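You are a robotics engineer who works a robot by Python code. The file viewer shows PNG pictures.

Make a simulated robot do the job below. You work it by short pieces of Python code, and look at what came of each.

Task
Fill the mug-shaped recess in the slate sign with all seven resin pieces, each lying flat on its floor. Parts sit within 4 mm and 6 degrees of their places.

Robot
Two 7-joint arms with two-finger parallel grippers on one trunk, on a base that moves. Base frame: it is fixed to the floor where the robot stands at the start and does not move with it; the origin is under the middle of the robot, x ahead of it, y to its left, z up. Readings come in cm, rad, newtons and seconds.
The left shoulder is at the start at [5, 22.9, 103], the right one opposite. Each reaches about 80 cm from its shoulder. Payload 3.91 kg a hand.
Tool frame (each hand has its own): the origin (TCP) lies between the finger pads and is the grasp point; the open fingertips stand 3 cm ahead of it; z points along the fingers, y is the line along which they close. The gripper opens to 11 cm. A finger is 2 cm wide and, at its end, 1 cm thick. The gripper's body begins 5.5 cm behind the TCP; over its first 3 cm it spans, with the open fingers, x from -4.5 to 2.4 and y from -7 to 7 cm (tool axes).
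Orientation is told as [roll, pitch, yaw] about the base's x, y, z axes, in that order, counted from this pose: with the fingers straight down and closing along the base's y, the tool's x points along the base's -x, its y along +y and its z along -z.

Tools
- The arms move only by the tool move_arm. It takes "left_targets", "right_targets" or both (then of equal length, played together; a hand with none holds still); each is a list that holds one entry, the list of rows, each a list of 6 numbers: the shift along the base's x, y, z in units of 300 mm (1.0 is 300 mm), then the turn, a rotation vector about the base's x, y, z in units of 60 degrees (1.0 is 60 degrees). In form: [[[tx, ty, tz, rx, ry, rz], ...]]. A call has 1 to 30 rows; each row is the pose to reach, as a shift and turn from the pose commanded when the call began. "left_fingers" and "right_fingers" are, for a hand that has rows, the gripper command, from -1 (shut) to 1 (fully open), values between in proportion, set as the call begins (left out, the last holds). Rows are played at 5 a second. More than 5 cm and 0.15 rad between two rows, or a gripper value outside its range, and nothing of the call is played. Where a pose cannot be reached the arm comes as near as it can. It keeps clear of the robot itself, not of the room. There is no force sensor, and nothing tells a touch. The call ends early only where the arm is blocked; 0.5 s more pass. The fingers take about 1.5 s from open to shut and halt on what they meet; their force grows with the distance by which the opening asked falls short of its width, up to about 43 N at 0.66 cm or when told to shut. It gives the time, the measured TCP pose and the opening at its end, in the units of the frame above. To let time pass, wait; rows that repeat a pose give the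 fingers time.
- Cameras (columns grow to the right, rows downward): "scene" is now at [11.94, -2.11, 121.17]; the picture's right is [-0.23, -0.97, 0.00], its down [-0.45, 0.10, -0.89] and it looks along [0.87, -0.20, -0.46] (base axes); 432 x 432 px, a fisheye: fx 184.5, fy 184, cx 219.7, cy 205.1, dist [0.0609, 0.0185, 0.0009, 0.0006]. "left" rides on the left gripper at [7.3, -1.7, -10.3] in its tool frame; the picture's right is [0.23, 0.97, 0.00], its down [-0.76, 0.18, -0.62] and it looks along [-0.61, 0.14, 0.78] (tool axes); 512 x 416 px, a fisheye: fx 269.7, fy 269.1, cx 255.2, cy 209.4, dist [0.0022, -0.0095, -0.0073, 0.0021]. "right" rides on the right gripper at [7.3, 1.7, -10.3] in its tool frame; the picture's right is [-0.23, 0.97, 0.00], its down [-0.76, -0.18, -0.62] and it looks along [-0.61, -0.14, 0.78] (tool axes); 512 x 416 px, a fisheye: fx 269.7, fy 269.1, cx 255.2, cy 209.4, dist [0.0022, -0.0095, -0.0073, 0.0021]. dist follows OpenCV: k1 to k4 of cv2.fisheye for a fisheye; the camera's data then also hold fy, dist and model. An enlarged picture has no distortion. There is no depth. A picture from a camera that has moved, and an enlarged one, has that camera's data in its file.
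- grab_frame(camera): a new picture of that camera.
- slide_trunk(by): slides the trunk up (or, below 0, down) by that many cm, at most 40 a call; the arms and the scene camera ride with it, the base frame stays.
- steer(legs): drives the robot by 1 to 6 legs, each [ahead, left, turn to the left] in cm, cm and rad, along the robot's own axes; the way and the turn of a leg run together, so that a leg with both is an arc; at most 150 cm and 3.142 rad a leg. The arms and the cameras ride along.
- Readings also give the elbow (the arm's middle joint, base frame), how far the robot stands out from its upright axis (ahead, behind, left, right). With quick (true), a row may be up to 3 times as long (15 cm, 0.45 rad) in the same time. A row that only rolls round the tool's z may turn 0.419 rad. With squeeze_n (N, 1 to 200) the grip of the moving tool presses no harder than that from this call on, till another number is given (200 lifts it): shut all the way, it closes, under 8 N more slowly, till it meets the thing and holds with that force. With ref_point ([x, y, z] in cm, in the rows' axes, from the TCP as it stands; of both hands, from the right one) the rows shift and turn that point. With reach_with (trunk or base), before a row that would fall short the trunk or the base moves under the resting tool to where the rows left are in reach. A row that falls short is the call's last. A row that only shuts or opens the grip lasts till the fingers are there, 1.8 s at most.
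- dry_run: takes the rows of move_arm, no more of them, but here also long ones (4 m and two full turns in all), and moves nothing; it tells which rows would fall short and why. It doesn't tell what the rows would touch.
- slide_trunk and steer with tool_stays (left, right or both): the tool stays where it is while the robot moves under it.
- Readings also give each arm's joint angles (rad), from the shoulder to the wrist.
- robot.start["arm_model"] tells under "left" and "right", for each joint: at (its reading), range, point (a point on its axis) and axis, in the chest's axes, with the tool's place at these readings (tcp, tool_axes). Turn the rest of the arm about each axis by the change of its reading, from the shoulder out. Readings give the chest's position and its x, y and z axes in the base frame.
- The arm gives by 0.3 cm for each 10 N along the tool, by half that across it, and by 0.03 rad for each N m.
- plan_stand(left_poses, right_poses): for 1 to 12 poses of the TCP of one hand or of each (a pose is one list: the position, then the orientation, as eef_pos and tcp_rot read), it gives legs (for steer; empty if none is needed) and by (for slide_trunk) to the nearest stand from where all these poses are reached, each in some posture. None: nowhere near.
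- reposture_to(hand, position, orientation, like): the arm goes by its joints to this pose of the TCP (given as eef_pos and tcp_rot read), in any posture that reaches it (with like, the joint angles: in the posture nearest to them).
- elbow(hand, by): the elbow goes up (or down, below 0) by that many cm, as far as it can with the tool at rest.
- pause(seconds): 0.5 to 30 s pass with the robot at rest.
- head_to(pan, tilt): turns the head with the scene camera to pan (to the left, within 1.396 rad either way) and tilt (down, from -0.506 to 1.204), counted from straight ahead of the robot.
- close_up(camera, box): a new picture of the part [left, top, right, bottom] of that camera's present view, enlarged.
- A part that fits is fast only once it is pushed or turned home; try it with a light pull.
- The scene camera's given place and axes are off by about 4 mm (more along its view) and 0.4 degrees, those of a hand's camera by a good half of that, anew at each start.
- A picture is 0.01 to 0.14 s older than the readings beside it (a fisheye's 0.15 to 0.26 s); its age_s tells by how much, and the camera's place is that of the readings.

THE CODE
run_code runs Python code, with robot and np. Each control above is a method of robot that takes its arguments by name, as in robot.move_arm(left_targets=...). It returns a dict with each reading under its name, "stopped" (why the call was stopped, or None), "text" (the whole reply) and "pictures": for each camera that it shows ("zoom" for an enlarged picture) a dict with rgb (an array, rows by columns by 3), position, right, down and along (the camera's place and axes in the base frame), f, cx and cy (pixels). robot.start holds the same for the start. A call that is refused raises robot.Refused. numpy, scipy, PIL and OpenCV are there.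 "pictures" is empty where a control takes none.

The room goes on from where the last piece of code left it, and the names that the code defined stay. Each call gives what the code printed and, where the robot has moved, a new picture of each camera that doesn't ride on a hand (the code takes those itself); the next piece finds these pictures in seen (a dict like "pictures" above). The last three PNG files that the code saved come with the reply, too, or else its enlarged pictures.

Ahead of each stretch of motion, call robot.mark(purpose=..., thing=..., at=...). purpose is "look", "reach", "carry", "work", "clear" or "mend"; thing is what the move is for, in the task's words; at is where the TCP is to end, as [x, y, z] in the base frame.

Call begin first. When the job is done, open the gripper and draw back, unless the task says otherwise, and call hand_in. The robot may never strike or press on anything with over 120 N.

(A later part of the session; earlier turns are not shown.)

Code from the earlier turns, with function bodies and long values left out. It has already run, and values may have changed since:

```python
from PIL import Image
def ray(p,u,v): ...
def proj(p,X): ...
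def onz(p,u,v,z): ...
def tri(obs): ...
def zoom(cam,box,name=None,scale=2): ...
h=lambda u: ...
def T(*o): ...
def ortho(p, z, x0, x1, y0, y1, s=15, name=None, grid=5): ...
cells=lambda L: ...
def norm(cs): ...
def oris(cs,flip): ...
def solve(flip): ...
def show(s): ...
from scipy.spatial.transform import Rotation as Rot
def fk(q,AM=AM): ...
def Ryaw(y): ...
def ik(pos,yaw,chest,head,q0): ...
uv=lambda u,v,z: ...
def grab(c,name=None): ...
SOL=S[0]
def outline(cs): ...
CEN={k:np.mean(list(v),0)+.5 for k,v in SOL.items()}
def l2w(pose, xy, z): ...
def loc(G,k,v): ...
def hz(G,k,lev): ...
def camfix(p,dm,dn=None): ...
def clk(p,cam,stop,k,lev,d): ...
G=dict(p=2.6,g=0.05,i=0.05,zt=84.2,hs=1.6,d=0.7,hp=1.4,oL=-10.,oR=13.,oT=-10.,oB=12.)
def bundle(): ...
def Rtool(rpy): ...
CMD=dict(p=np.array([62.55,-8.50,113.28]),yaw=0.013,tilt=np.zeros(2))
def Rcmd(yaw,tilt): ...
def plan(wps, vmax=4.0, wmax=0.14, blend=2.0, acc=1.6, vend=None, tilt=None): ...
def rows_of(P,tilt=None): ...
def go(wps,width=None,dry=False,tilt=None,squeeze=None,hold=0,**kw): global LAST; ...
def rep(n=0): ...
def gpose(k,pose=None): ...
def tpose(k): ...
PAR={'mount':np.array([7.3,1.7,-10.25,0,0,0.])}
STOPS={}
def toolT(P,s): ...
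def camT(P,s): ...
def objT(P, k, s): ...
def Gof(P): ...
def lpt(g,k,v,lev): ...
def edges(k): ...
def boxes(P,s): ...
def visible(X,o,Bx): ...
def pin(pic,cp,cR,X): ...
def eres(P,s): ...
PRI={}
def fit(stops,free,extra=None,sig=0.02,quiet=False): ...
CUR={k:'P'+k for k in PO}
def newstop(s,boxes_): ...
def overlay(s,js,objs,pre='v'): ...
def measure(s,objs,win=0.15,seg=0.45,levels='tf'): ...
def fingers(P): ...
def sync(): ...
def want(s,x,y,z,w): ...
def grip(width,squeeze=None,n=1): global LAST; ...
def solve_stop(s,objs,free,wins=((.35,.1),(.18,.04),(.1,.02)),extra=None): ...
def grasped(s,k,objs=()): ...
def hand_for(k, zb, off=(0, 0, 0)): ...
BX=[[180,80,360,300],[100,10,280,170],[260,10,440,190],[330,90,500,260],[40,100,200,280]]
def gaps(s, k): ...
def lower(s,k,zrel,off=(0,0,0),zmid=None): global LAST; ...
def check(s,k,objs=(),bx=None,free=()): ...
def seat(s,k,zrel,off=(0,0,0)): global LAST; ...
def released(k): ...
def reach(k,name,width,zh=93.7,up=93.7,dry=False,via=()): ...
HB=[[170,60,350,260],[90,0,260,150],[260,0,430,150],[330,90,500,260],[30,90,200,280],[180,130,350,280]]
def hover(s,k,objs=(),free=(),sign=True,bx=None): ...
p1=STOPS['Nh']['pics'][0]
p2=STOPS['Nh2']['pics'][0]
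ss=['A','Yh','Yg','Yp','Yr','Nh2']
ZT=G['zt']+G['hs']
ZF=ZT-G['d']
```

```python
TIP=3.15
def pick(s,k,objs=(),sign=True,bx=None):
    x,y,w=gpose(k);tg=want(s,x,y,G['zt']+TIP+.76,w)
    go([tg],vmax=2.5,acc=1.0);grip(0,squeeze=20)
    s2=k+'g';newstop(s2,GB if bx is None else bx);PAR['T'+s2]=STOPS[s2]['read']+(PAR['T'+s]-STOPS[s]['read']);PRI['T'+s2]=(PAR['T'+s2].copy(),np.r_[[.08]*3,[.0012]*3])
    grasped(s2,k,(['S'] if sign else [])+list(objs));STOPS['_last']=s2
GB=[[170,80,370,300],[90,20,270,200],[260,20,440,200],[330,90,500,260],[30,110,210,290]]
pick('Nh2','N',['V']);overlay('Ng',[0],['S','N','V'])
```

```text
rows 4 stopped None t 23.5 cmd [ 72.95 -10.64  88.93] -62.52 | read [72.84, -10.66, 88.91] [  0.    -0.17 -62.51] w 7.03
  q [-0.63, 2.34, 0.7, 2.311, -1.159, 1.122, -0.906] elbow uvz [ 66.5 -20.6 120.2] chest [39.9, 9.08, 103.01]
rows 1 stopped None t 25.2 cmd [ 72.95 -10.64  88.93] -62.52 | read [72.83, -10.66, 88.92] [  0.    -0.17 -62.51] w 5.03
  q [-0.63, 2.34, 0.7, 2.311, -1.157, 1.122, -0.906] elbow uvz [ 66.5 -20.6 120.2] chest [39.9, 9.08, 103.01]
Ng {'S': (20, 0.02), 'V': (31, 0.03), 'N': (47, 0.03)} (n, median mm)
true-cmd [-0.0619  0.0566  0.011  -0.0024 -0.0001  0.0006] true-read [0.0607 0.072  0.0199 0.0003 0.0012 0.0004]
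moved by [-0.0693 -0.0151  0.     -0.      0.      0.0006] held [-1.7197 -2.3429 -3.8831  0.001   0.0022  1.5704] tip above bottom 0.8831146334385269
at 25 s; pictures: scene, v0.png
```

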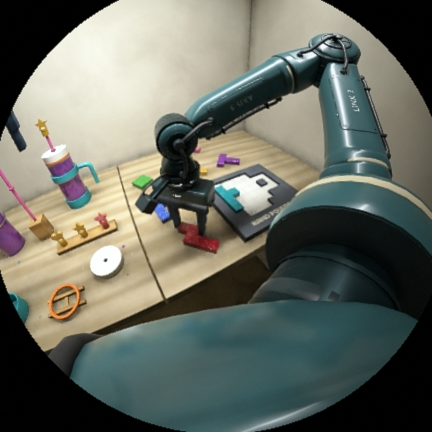

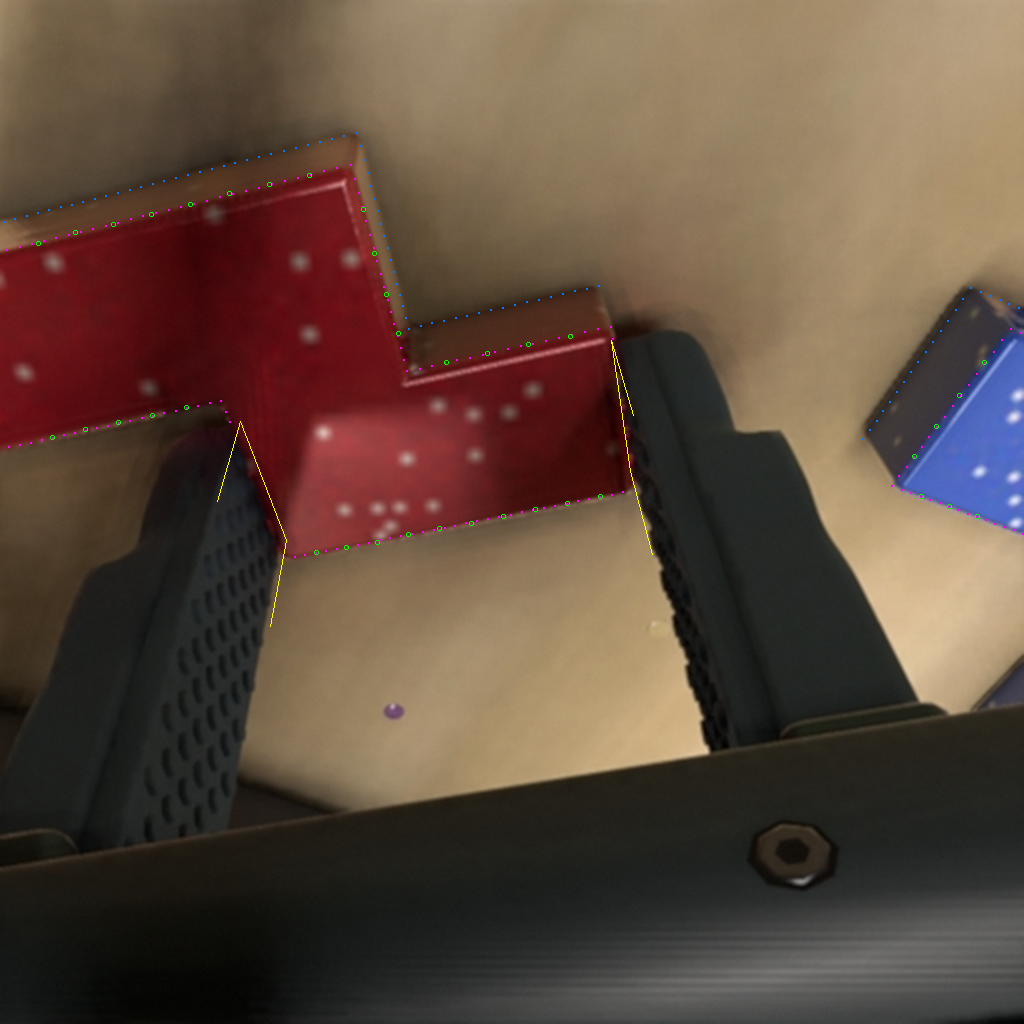

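```python
def carry(k,name,zc=93.8,off=(0,0,0),dry=False,via=(),bias=(0,0)):
    tg=hand_for(k,ZF+1.4+.35,off);tg=(tg[0]+bias[0],tg[1]+bias[1],tg[2],tg[3])
    if not dry: robot.mark(purpose='carry',thing=name,at=[float(v) for v in hand_for(k,ZF+.1)[:3]])
    go([(*CMD['p'][:2],zc,CMD['yaw']),*via,(tg[0],tg[1],zc,tg[3]),tg],vmax=3.5,acc=1.3,vend=.7,hold=1,dry=dry,blend=1.5)
def check(s,k,objs=(),bx=None,free=(),fresh=False):
    newstop(s,BX if bx is None else bx)
    if not fresh: PAR['T'+s]=PAR['T'+STOPS['_last']]+STOPS[s]['cmd']-STOPS[STOPS['_last']]['cmd']
    solve_stop(s,['S',k,*objs],['T'+s,CUR[k],*[CUR[o] for o in objs],*free]);STOPS['_last']=s
    if CUR[k][0]=='H': print('slip',PAR['H'+k]-PRI['H'+k][0])
    for o in objs:
        if CUR[o][0]=='I': gaps(s,o)
    return gaps(s,k)
from shapely.geometry import Polygon
```

```text
Traceback (most recent call last):
  File "code33", line 14, in <module>
    from shapely.geometry import Polygon
ModuleNotFoundError: No module named 'shapely'
at 25 s; pictures: none, as the robot has not moved
```

```python
from scipy.optimize import linprog
OWN={c:k for k,v in SOL.items() for c in v}
def cons(k):
    # rows (a, b, who): clearance = b - a.(right,up,turn)
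    out=[];p=G['p'];I=.083
    def dvec(kk,pt,n):
        r_=(pt-CEN[kk])*p*[1,-1];return np.array([n[0],n[1],-r_[1]*n[0]+r_[0]*n[1]])
    for c,r in SOL[k]:
        for (dc,dr),ends in {(0,-1):[(0,0),(1,0)],(1,0):[(1,0),(1,1)],(0,1):[(0,1),(1,1)],(-1,0):[(0,0),(0,1)]}.items():
            o=OWN.get((c+dc,r+dr),'wall')
            if o==k: continue
            for e in ends:
                pt=np.array([c+e[0],r+e[1]],float);n=np.array([dc,-dr]);b=I if o=='wall' else 2*I
                if o!='wall' and CUR[o][0]=='I': b+=dvec(o,pt,n)@PAR['I'+o][[0,1,5]]
                out.append((dvec(k,pt,n),b,o,{(0,-1):'up',(1,0):'right',(0,1):'down',(-1,0):'left'}[(dc,dr)]))
    return out
def best(k):
    C=cons(k);Aub=[np.r_[a_,1] for a_,b,o,_ in C];bub=[b-(0.06 if o!='wall' and CUR[o][0]!='I' else 0) for a_,b,o,_ in C]
    Aub=np.array(Aub);bub=np.array(bub)
    from scipy.optimize import minimize
    f=lambda x:np.log(np.exp(-(bub-Aub[:,:3]@(x*[.1,.1,.02]))/.012).sum())
    x=minimize(f,np.zeros(3)).x*[.1,.1,.02];print('best',k,(x[:2]*10).round(2),np.degrees(x[2]).round(2));clear(k,x);return x
def clear(k,x):
    d={}
    for a_,b,o,dr in cons(k):
        if o=='wall' or CUR[o][0]=='I': d[(o,dr)]=min(d.get((o,dr),9),b-a_@x)
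    print('  clearance mm',{f'{o}-{dr}':round(float(v)*10,2) for (o,dr),v in d.items()})
off=best('N')
carry('N','red resin piece',off=off)
BX=[[170,80,370,300],[90,0,270,180],[260,0,440,180],[330,90,500,260],[30,90,210,290]]
grab('right','r')
l,rv=check('Np','N',['Y'],fresh=True);off=best('N');clear('N',np.r_[l[:2],rv[2]])
overlay('Np',[0,4],['S','N','Y'])
```

```text
best N [0.04 0.12] 0.03
  clearance mm {'wall-down': 0.94, 'wall-left': 0.88, 'Y-left': 0.97, 'Y-up': 1.37}
rows 12 stopped None t 27.8 cmd [ 71.74 -28.39  91.88] -102.21 | read [71.86, -28.54, 91.85] [   0.06   -0.23 -102.1 ] w 5.03
  q [-0.031, 1.578, 0.321, 2.19, -1.398, 1.801, -0.705] elbow uvz [ 56.6 -32.5 103.7] chest [39.87, 9.23, 102.86]
Np {'S': (213, 0.1), 'N': (47, 0.03), 'Y': (34, 0.07)} (n, median mm)
true-cmd [ 0.1666  0.0476  0.0114 -0.0041 -0.0059  0.0013] true-read [ 0.0469  0.1993  0.0401  0.0001 -0.0058 -0.0005]
slip [-0.0016  0.005   0.0134 -0.0014 -0.0017 -0.0014]
Y right/up/above floor mm [ 0.65  1.56 -0.  ] tilt,turn deg [ 0.   -0.   -0.47]
N right/up/above floor mm [-0.66  1.93 17.55] tilt,turn deg [ 0.35 -0.13  0.02]
best N [0.07 0.12] -0.01
  clearance mm {'wall-down': 0.95, 'wall-left': 0.88, 'Y-left': 0.9, 'Y-up': 2.82}
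  clearance mm {'wall-down': 2.75, 'wall-left': 0.19, 'Y-left': 0.14, 'Y-up': 1.01}
at 28 s; pictures: scene, r.png, v0.png, v4.png
```

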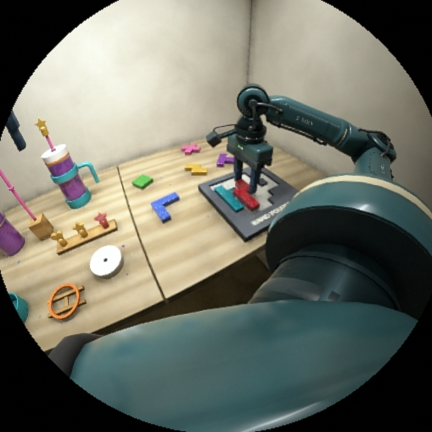

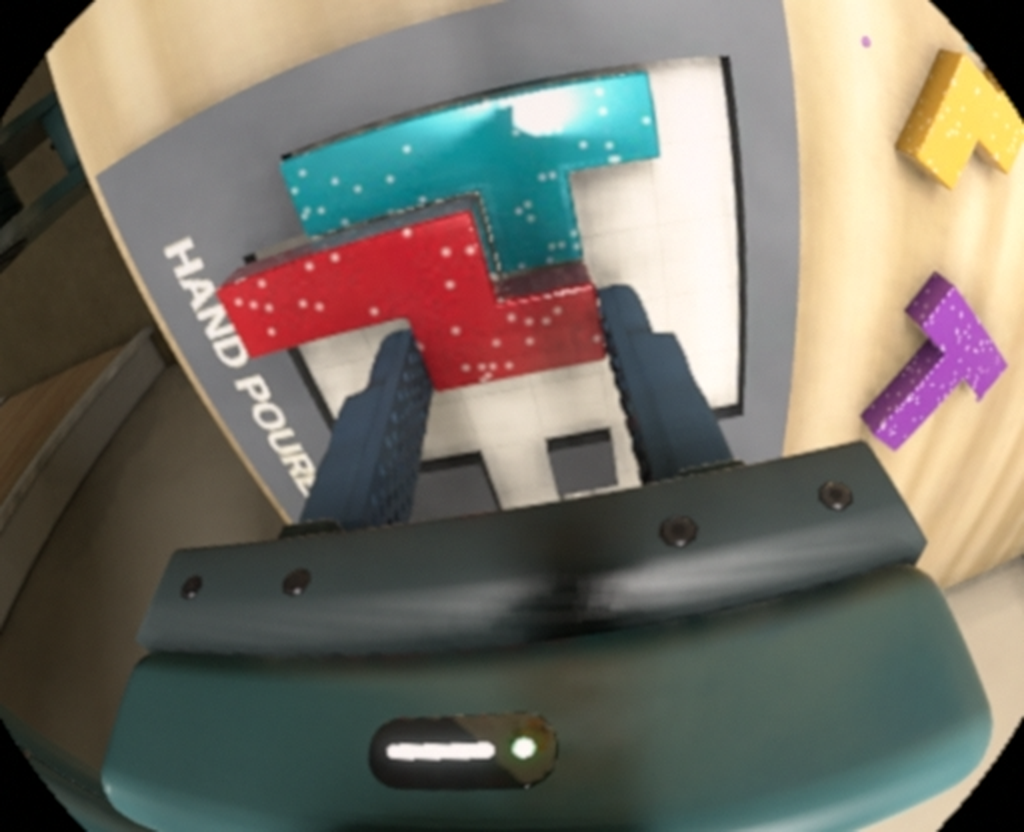

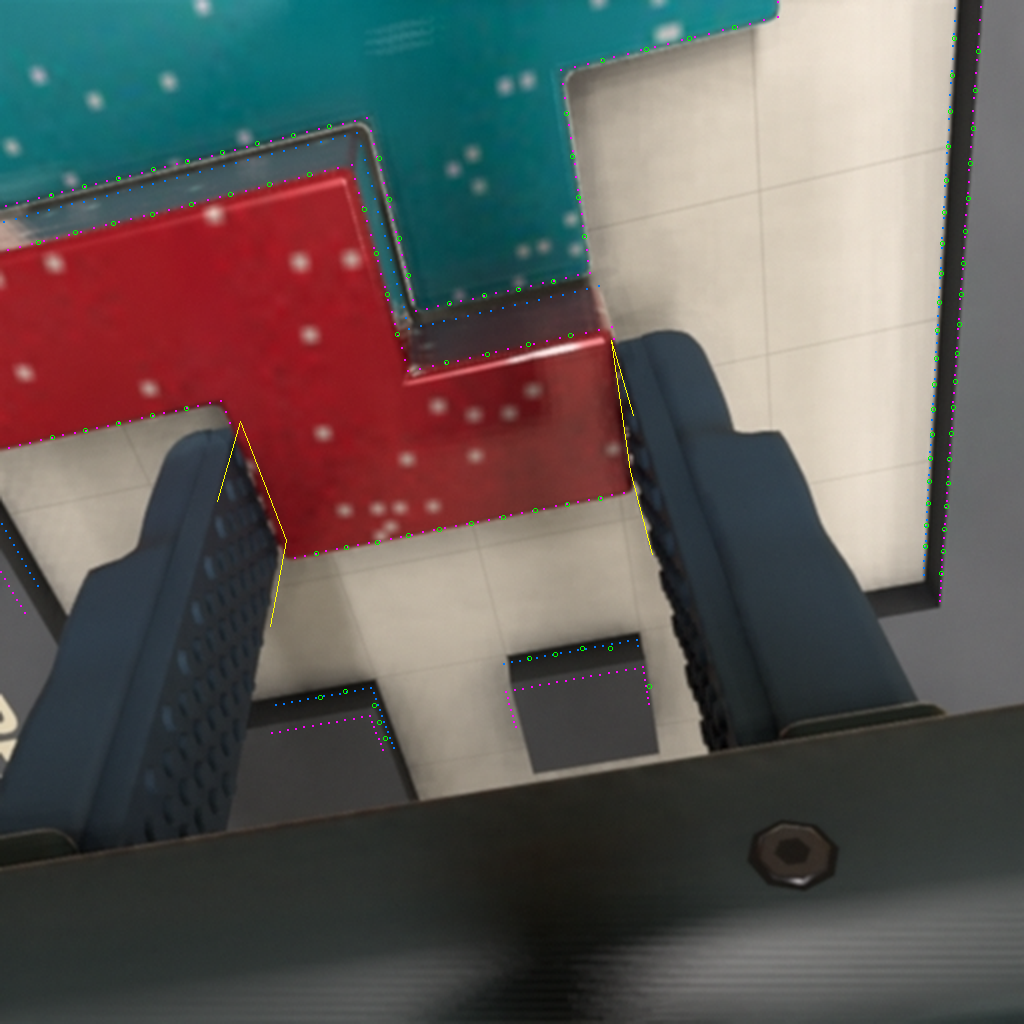

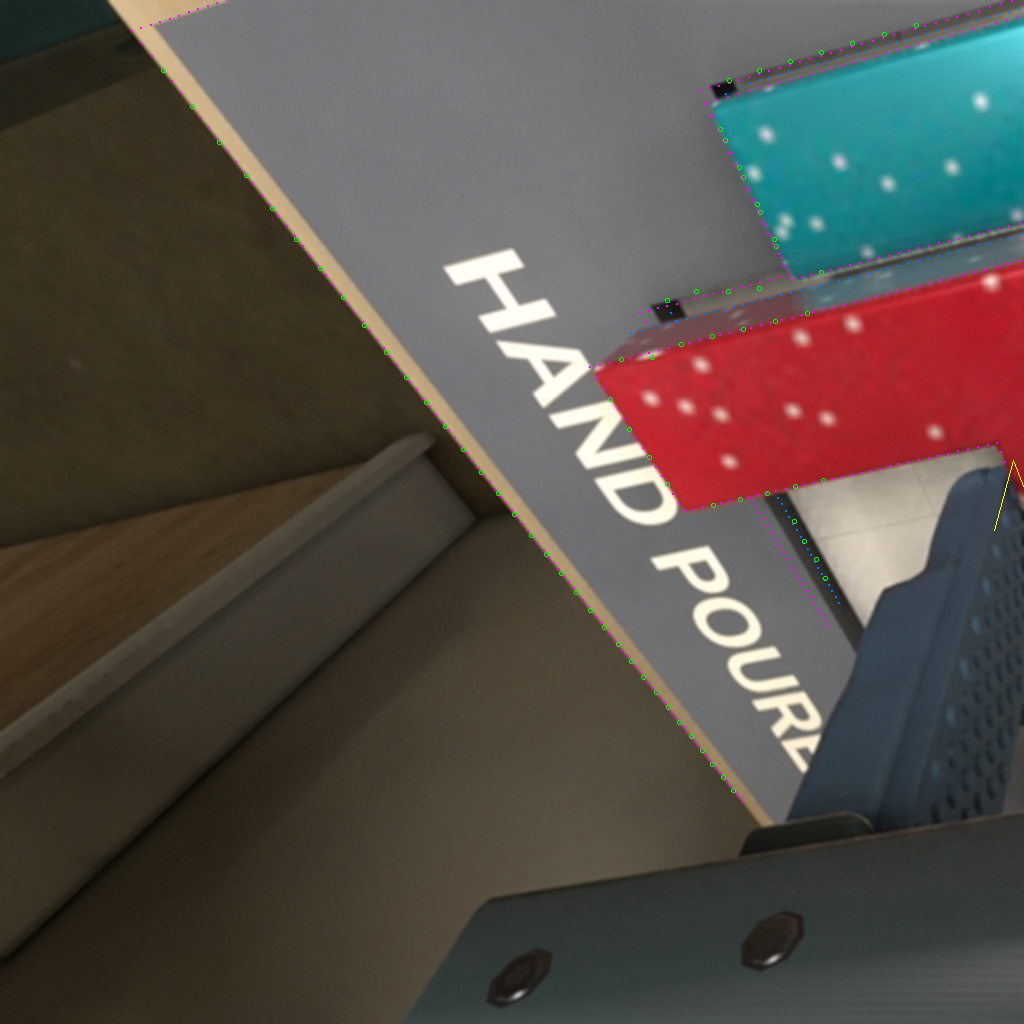

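```python
PAR['IY']=np.array([0.0558,0.005,0,0,0,-0.0063]);PAR['HN']=PRI['HN'][0].copy();PAR['TNp']=STOPS['Np']['read'].copy()
solve_stop('Np',['S','N','Y'],['TNp'],wins=((.18,.06),(.12,.03)))
solve_stop('Np',['S','N','Y'],['TNp','HN','IY'],wins=((.08,.02),(.07,.015)))
gaps('Np','Y');l,rv=gaps('Np','N');off=best('N');clear('N',np.r_[l[:2],rv[2]])
overlay('Np',[0,4,2],['S','N','Y'])
```

```text
Np {'S': (181, 0.13), 'N': (47, 0.07), 'Y': (9, 0.39)} (n, median mm)
true-cmd [ 0.151  -0.1533 -0.0004 -0.0046 -0.0033  0.0012] true-read [ 0.0313 -0.0015  0.0283 -0.0005 -0.0031 -0.0006]
Np {'S': (175, 0.07), 'N': (47, 0.03), 'Y': (9, 0.08)} (n, median mm)
true-cmd [ 0.1404 -0.1583 -0.0064 -0.0046 -0.0038  0.0018] true-read [ 0.0207 -0.0066  0.0223 -0.0005 -0.0036 -0.0001]
Y right/up/above floor mm [ 0.08  0.52 -0.  ] tilt,turn deg [ 0.    0.   -0.93]
N right/up/above floor mm [ 1.46  2.04 17.41] tilt,turn deg [ 0.23 -0.21  0.05]
best N [0.   0.12] 0.08
  clearance mm {'wall-down': 0.91, 'wall-left': 0.87, 'Y-left': 1.13, 'Y-up': 1.51}
  clearance mm {'wall-down': 2.85, 'wall-left': 2.31, 'Y-left': 2.62, 'Y-up': -0.41}
at 28 s; pictures: v0.png, v4.png, v2.png
```

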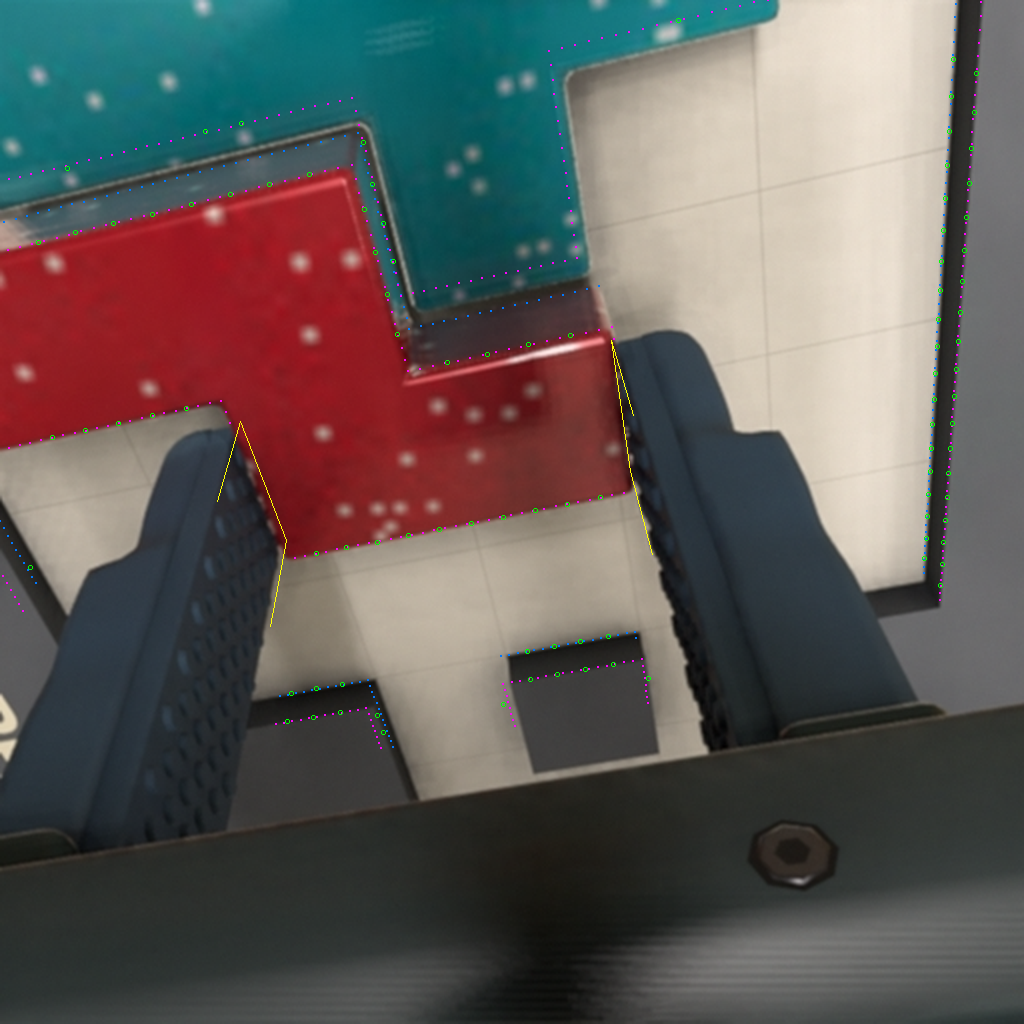

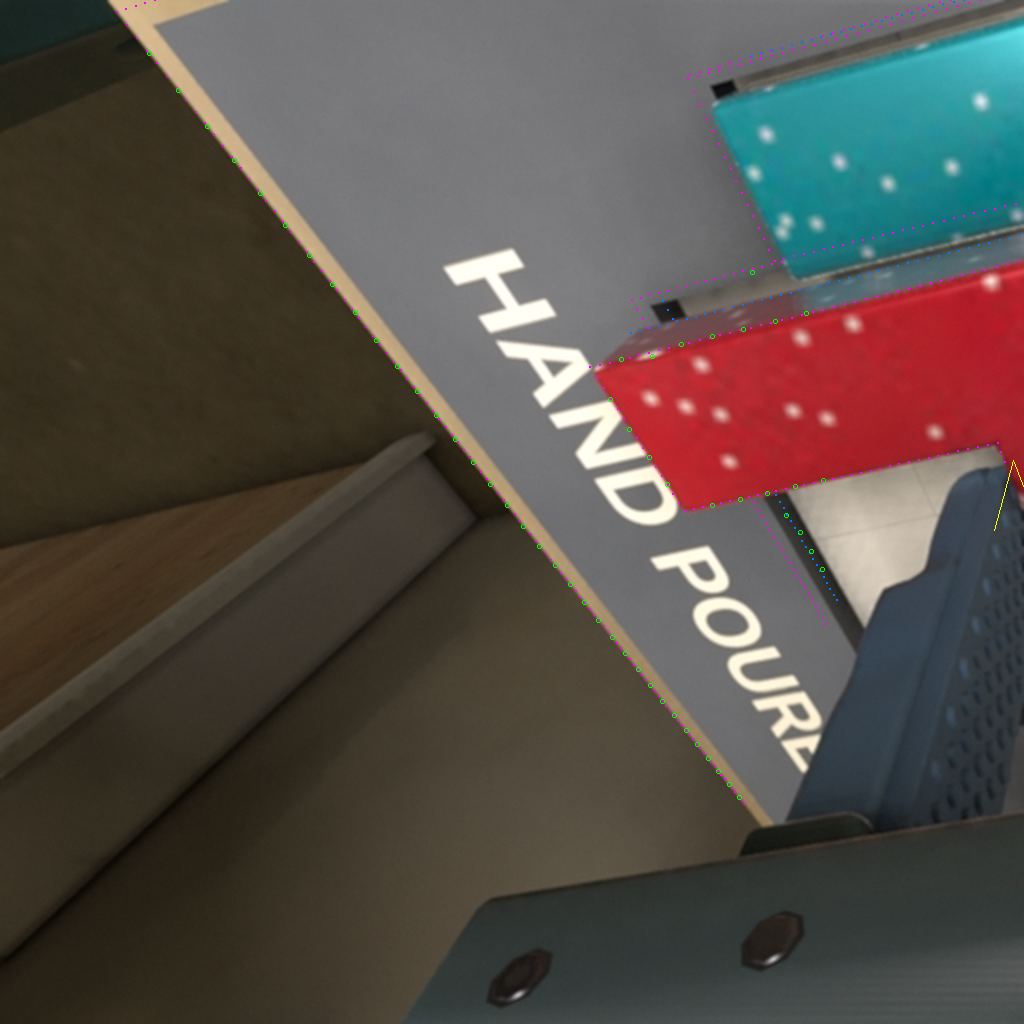

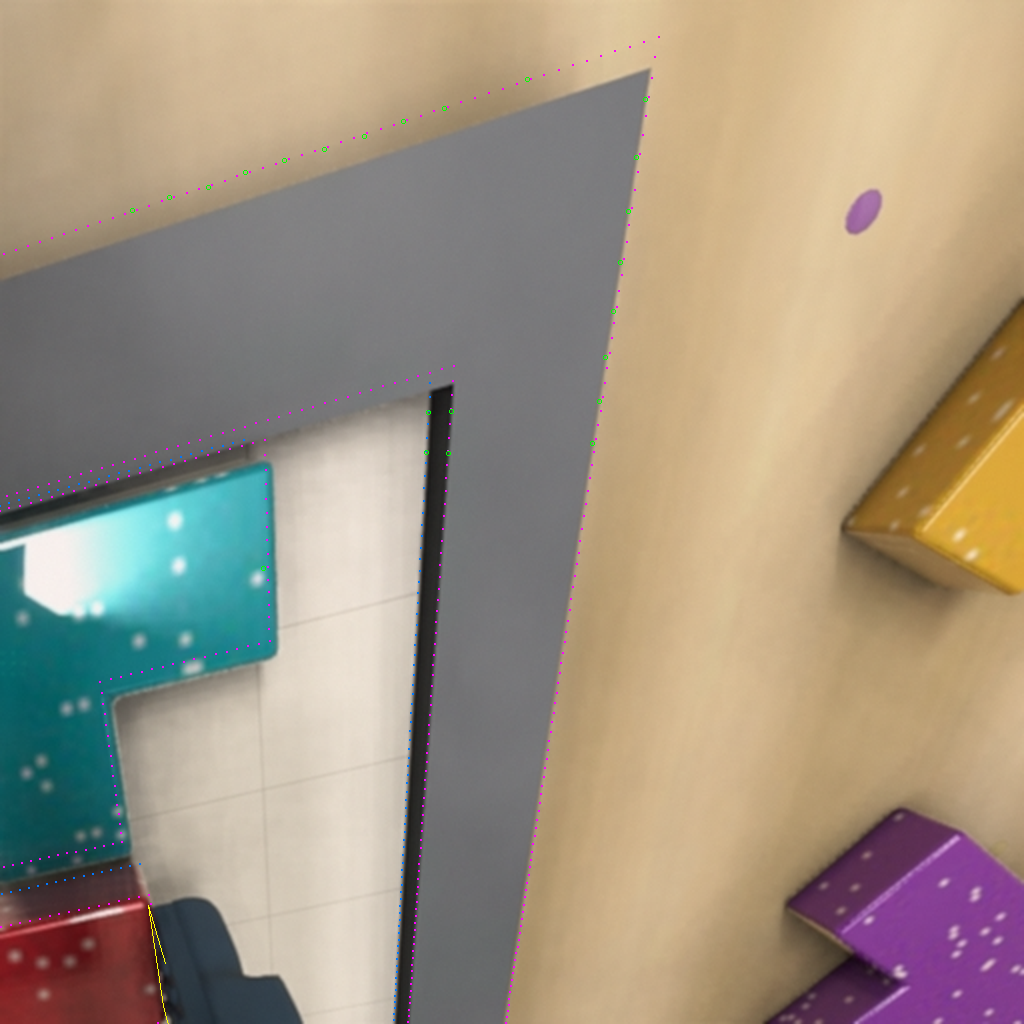

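```python
LAST=robot.pause(seconds=0.5);rep()
PAR['IY']=np.array([0.0558,0.005,0,0,0,-0.0063]);PAR['HN']=PRI['HN'][0].copy()
def check(s,k,objs=(),bx=None,fresh=True):
    newstop(s,BX if bx is None else bx);STOPS['_last']=s
    solve_stop(s,['S',k,*objs],['T'+s]+([CUR[k]] if CUR[k][0]=='I' else []),wins=((.22,.08),(.14,.04)))
    solve_stop(s,['S',k,*objs],['T'+s,CUR[k],*[CUR[o] for o in objs]],wins=((.1,.025),(.07,.015)))
    if CUR[k][0]=='H': print('slip',PAR['H'+k]-PRI['H'+k][0])
    for o in objs:
        if CUR[o][0]=='I': gaps(s,o)
    l,rv=gaps(s,k);clear(k,np.r_[l[:2],rv[2]]);return l,rv
check('Np2','N',['Y']);off=best('N')
overlay('Np2',[0,4,2],['S','N','Y'])
```

```text
rows 0 stopped None t 28.3 cmd [ 71.74 -28.39  91.88] -102.21 | read [71.88, -28.54, 91.87] [   0.17   -0.23 -102.1 ] w 5.03
  q [-0.031, 1.578, 0.321, 2.19, -1.398, 1.801, -0.705] elbow uvz [ 56.6 -32.5 103.7] chest [39.86, 9.24, 102.86]
Np2 {'S': (179, 0.14), 'N': (47, 0.07), 'Y': (12, 1.36)} (n, median mm)
true-cmd [ 0.1604 -0.1355 -0.1825 -0.0053 -0.0045  0.0009] true-read [ 0.0207  0.0163 -0.1738 -0.0008 -0.0024 -0.001 ]
Np2 {'S': (174, 0.07), 'N': (47, 0.04), 'Y': (4, 0.03)} (n, median mm)
true-cmd [ 0.1467 -0.1499 -0.1892 -0.0049 -0.0054  0.0014] true-read [ 0.007   0.0018 -0.1805 -0.0003 -0.0033 -0.0004]
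slip [-0.0029  0.0031  0.0187 -0.0025 -0.002  -0.0018]
Y right/up/above floor mm [ 0.77 -0.82  0.  ] tilt,turn deg [ 0.    0.   -0.27]
N right/up/above floor mm [ 1.34  2.12 15.59] tilt,turn deg [ 0.27 -0.2   0.  ]
  clearance mm {'wall-down': 2.95, 'wall-left': 2.17, 'Y-left': 2.12, 'Y-up': -1.45}
best N [ 0.09 -0.05] -0.02
  clearance mm {'wall-down': 0.78, 'wall-left': 0.89, 'Y-left': 0.89, 'Y-up': 0.73}
at 28 s; pictures: scene, v0.png, v4.png, v2.png
```

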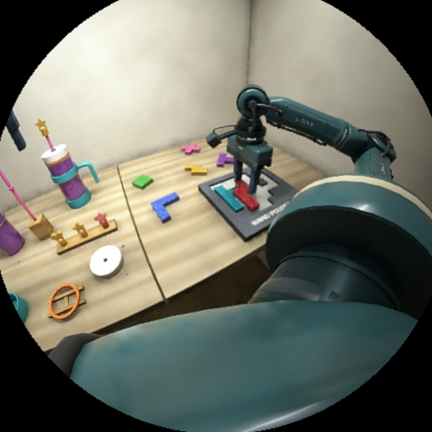

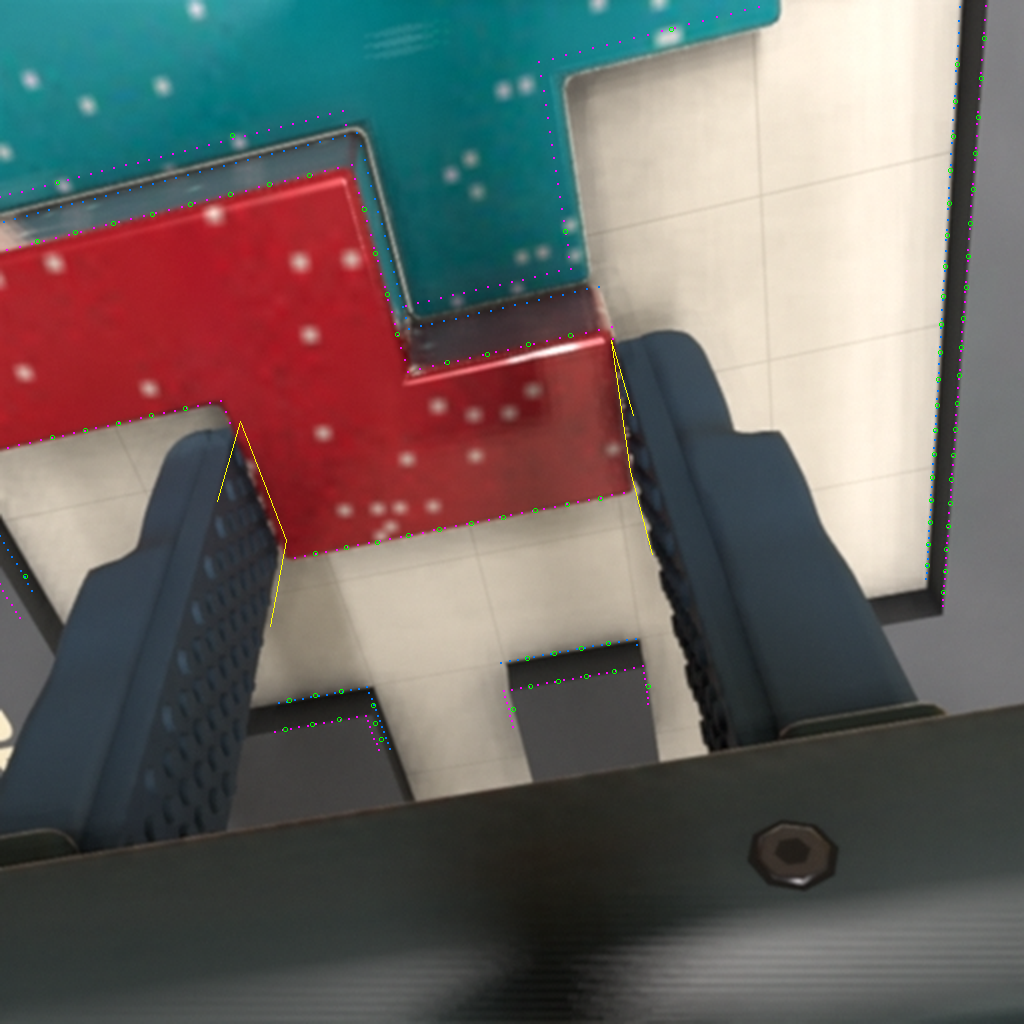

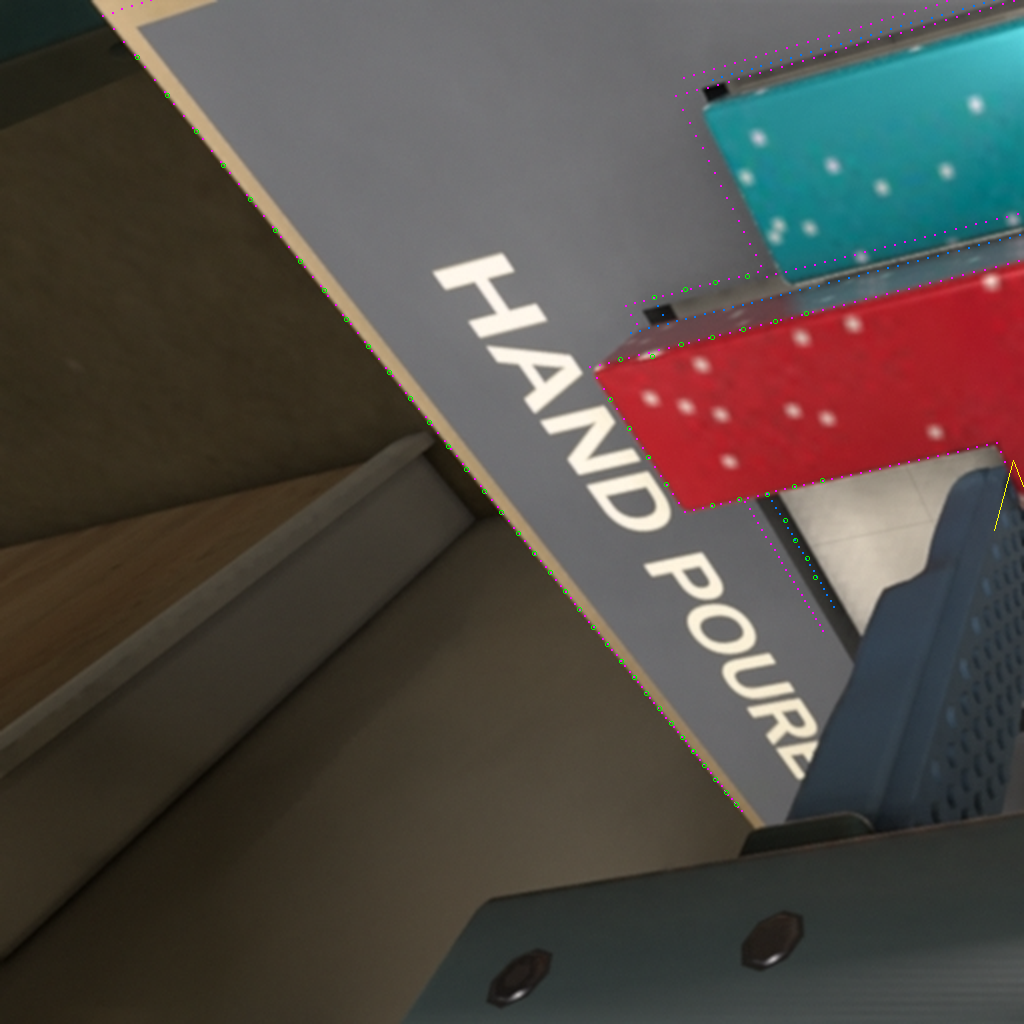

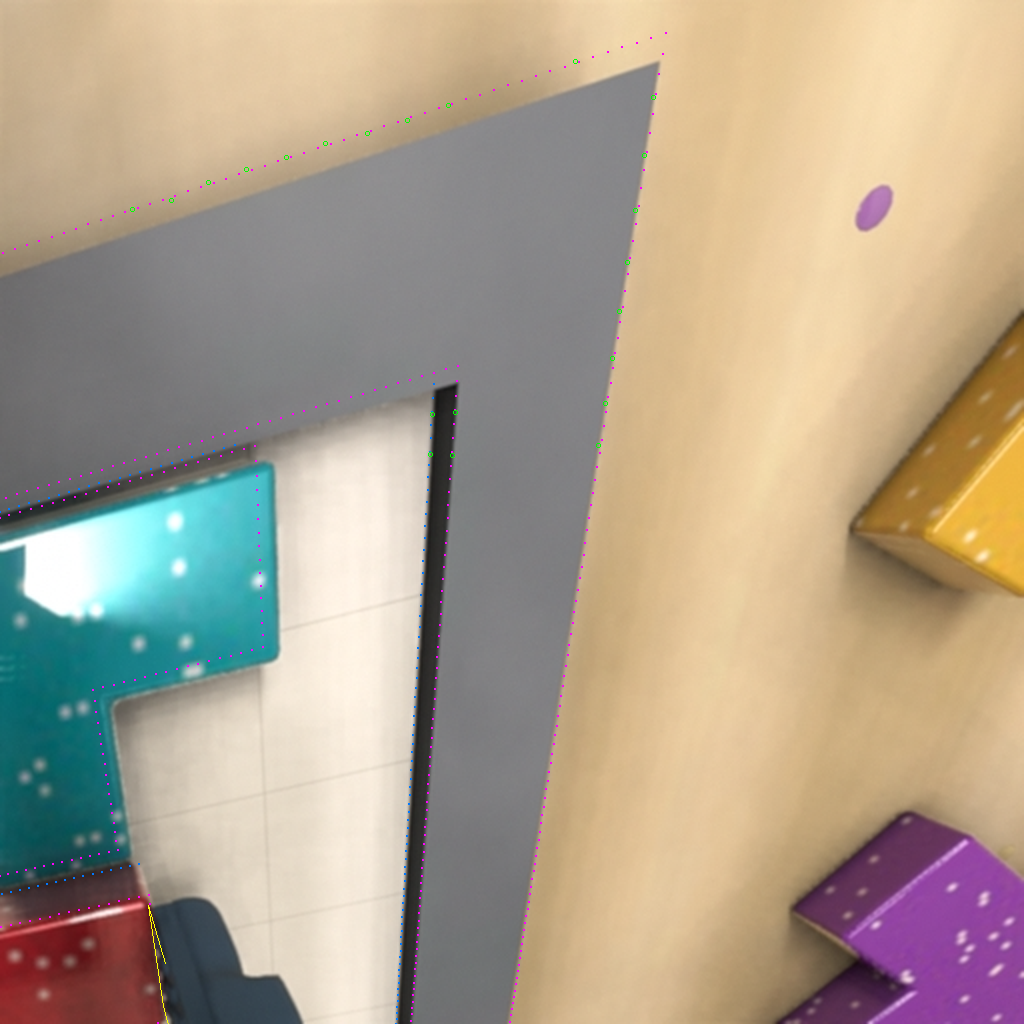

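```python
def clickinit(s,cl,free=None):
    def ex(P):
        cp,cR=camT(P,s);g=Gof(P);res=[]
        for j,k,v,lev,a_,b_ in cl:
            t,R=objT(P,k,s);e,_=pin(STOPS[s]['pics'][j],cp,cR,t+R@lpt(g,k,v,lev));res+=list((e-[h(a_),h(b_)])/.7)
        return np.array(res)
    fit([],free or ['T'+s],extra=ex);print('click res px',(ex(PAR)*.7).round(1),'true-read',PAR['T'+s]-STOPS[s]['read'])
PAR['IY']=np.array([0.0558,0.005,0,0,0,-0.0063])
clickinit('Np2',[(2,'S','TL','t',660,62),(2,'S',(0,0),'t',459,383),(4,'S','BL','t',137,28),(4,'S',(0,5),'t',702,89),(4,'S',(1,6),'t',643,311),(0,'S',(5,0),'t',943,613),(0,'S',(5,2),'t',646,667)])
solve_stop('Np2',['S','N','Y'],['TNp2','HN','IY'],wins=((.1,.025),(.07,.015)))
gaps('Np2','Y');l,rv=gaps('Np2','N');off=best('N');clear('N',np.r_[l[:2],rv[2]])
overlay('Np2',[0,4,2],['S','N','Y'])
```

```text
click res px [ 0.2 -0.3 -0.6  0.1 -0.2 -0.   0.3 -0.1  0.1 -0.2 -0.3  0.7  0.2 -0.4] true-read [-0.0141  0.1987  0.0179  0.0002 -0.0002 -0.0003]
Np2 {'S': (227, 0.03), 'N': (47, 0.04), 'Y': (28, 0.06)} (n, median mm)
true-cmd [ 0.1321  0.0278  0.009  -0.0038 -0.0023  0.0018] true-read [-0.0076  0.1796  0.0177  0.0008 -0.0002 -0.    ]
Y right/up/above floor mm [ 1.36 -0.32  0.  ] tilt,turn deg [ 0.   -0.   -0.53]
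N right/up/above floor mm [-0.37  1.47 17.65] tilt,turn deg [ 0.08 -0.18  0.02]
best N [0.27 0.1 ] -0.25
  clearance mm {'wall-down': 0.92, 'wall-left': 0.86, 'Y-left': 0.57, 'Y-up': 0.95}
  clearance mm {'wall-down': 2.29, 'wall-left': 0.47, 'Y-left': -0.31, 'Y-up': -0.44}
at 28 s; pictures: v0.png, v4.png, v2.png
```

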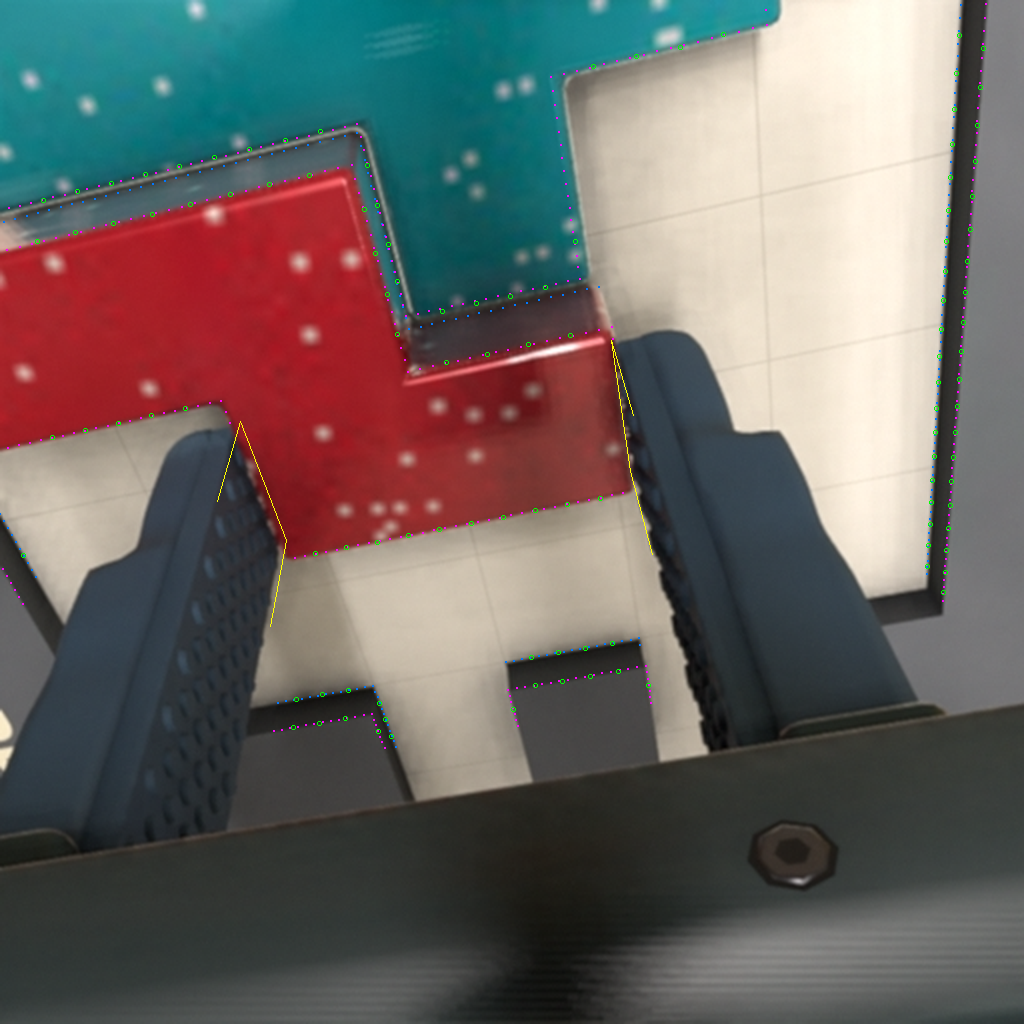

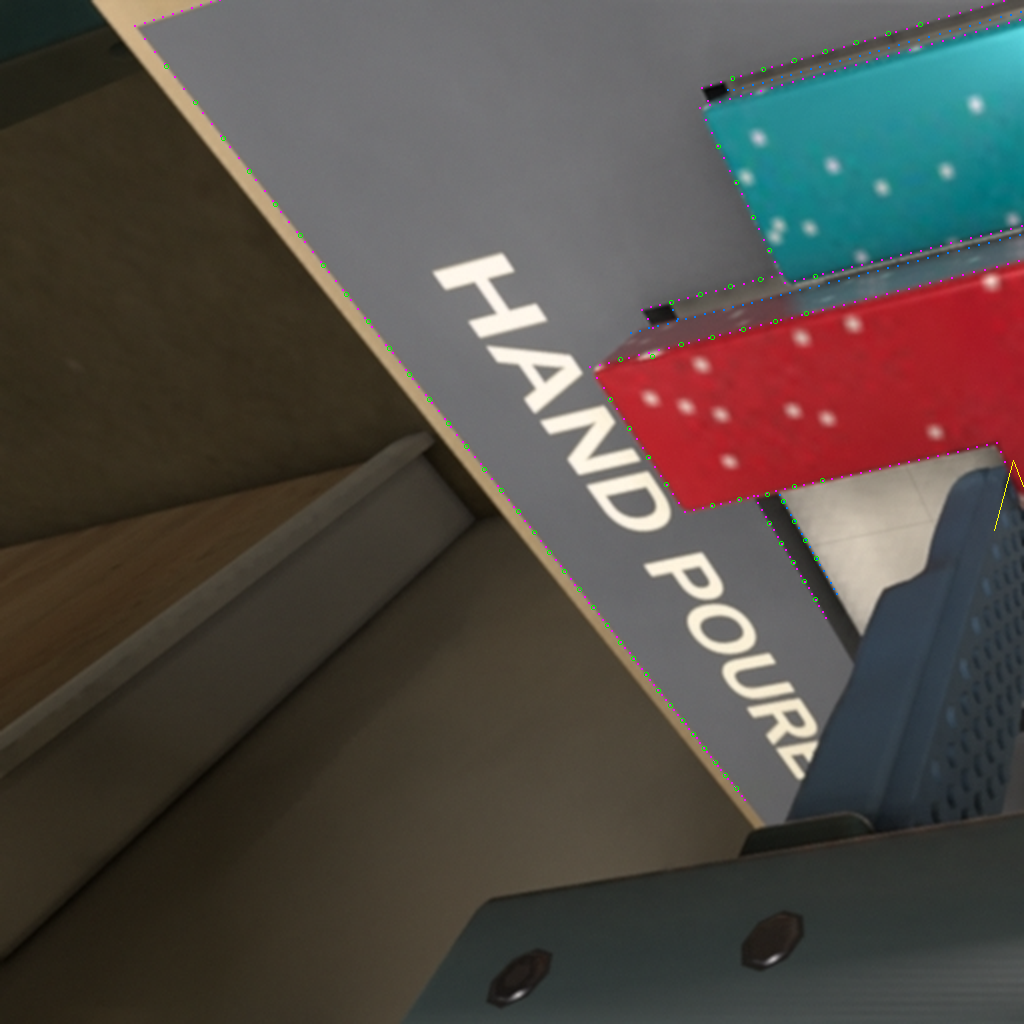

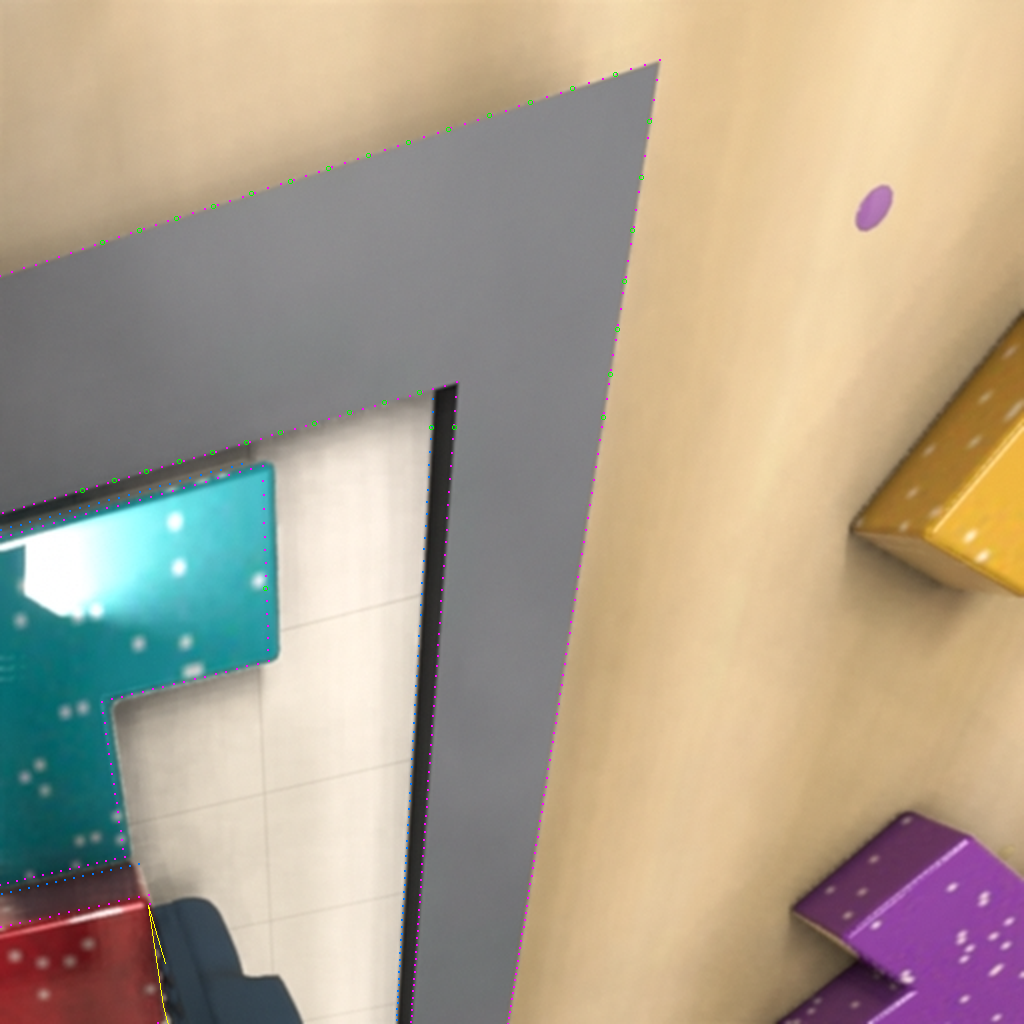

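```python
def refit_piece(s,k,free3d=False,wins=((.25,.08),(.15,.04),(.08,.02)),others=()):
    key=STOPS[s]['pose'][k];old=PRI[key]
    if free3d: PRI[key]=(old[0],np.array([.3,.3,.3,.05,.05,.05]))
    for win,sig in wins:
        measure(s,[k],win=win,levels='t');fit([s],[key],sig=sig,quiet=win>.1)
    PRI[key]=old;return gaps(s,k)
refit_piece('Np2','Y');keep=PAR['IY'].copy()
overlay('Np2',[0,1,2],['Y'])
refit_piece('Np2','Y',True);PAR['IY']=keep.copy()
refit_piece('Yr','Y');refit_piece('Yr','Y',True);PAR['IY']=keep.copy()
```

```text
Np2 {'Y': (31, 0.09)} (n, median mm)
Y right/up/above floor mm [1.36 0.95 0.  ] tilt,turn deg [ 0.   -0.   -0.56]
Np2 {'Y': (34, 0.04)} (n, median mm)
Y right/up/above floor mm [0.92 0.67 1.81] tilt,turn deg [-0.51 -0.17 -0.6 ]
Yr {'Y': (47, 0.12)} (n, median mm)
Y right/up/above floor mm [0.62 0.08 0.  ] tilt,turn deg [ 0.   -0.   -0.49]
Yr {'Y': (47, 0.07)} (n, median mm)
Y right/up/above floor mm [0.97 0.82 1.29] tilt,turn deg [ 0.51 -0.4  -0.49]
at 28 s; pictures: v0.png, v1.png, v2.png
```

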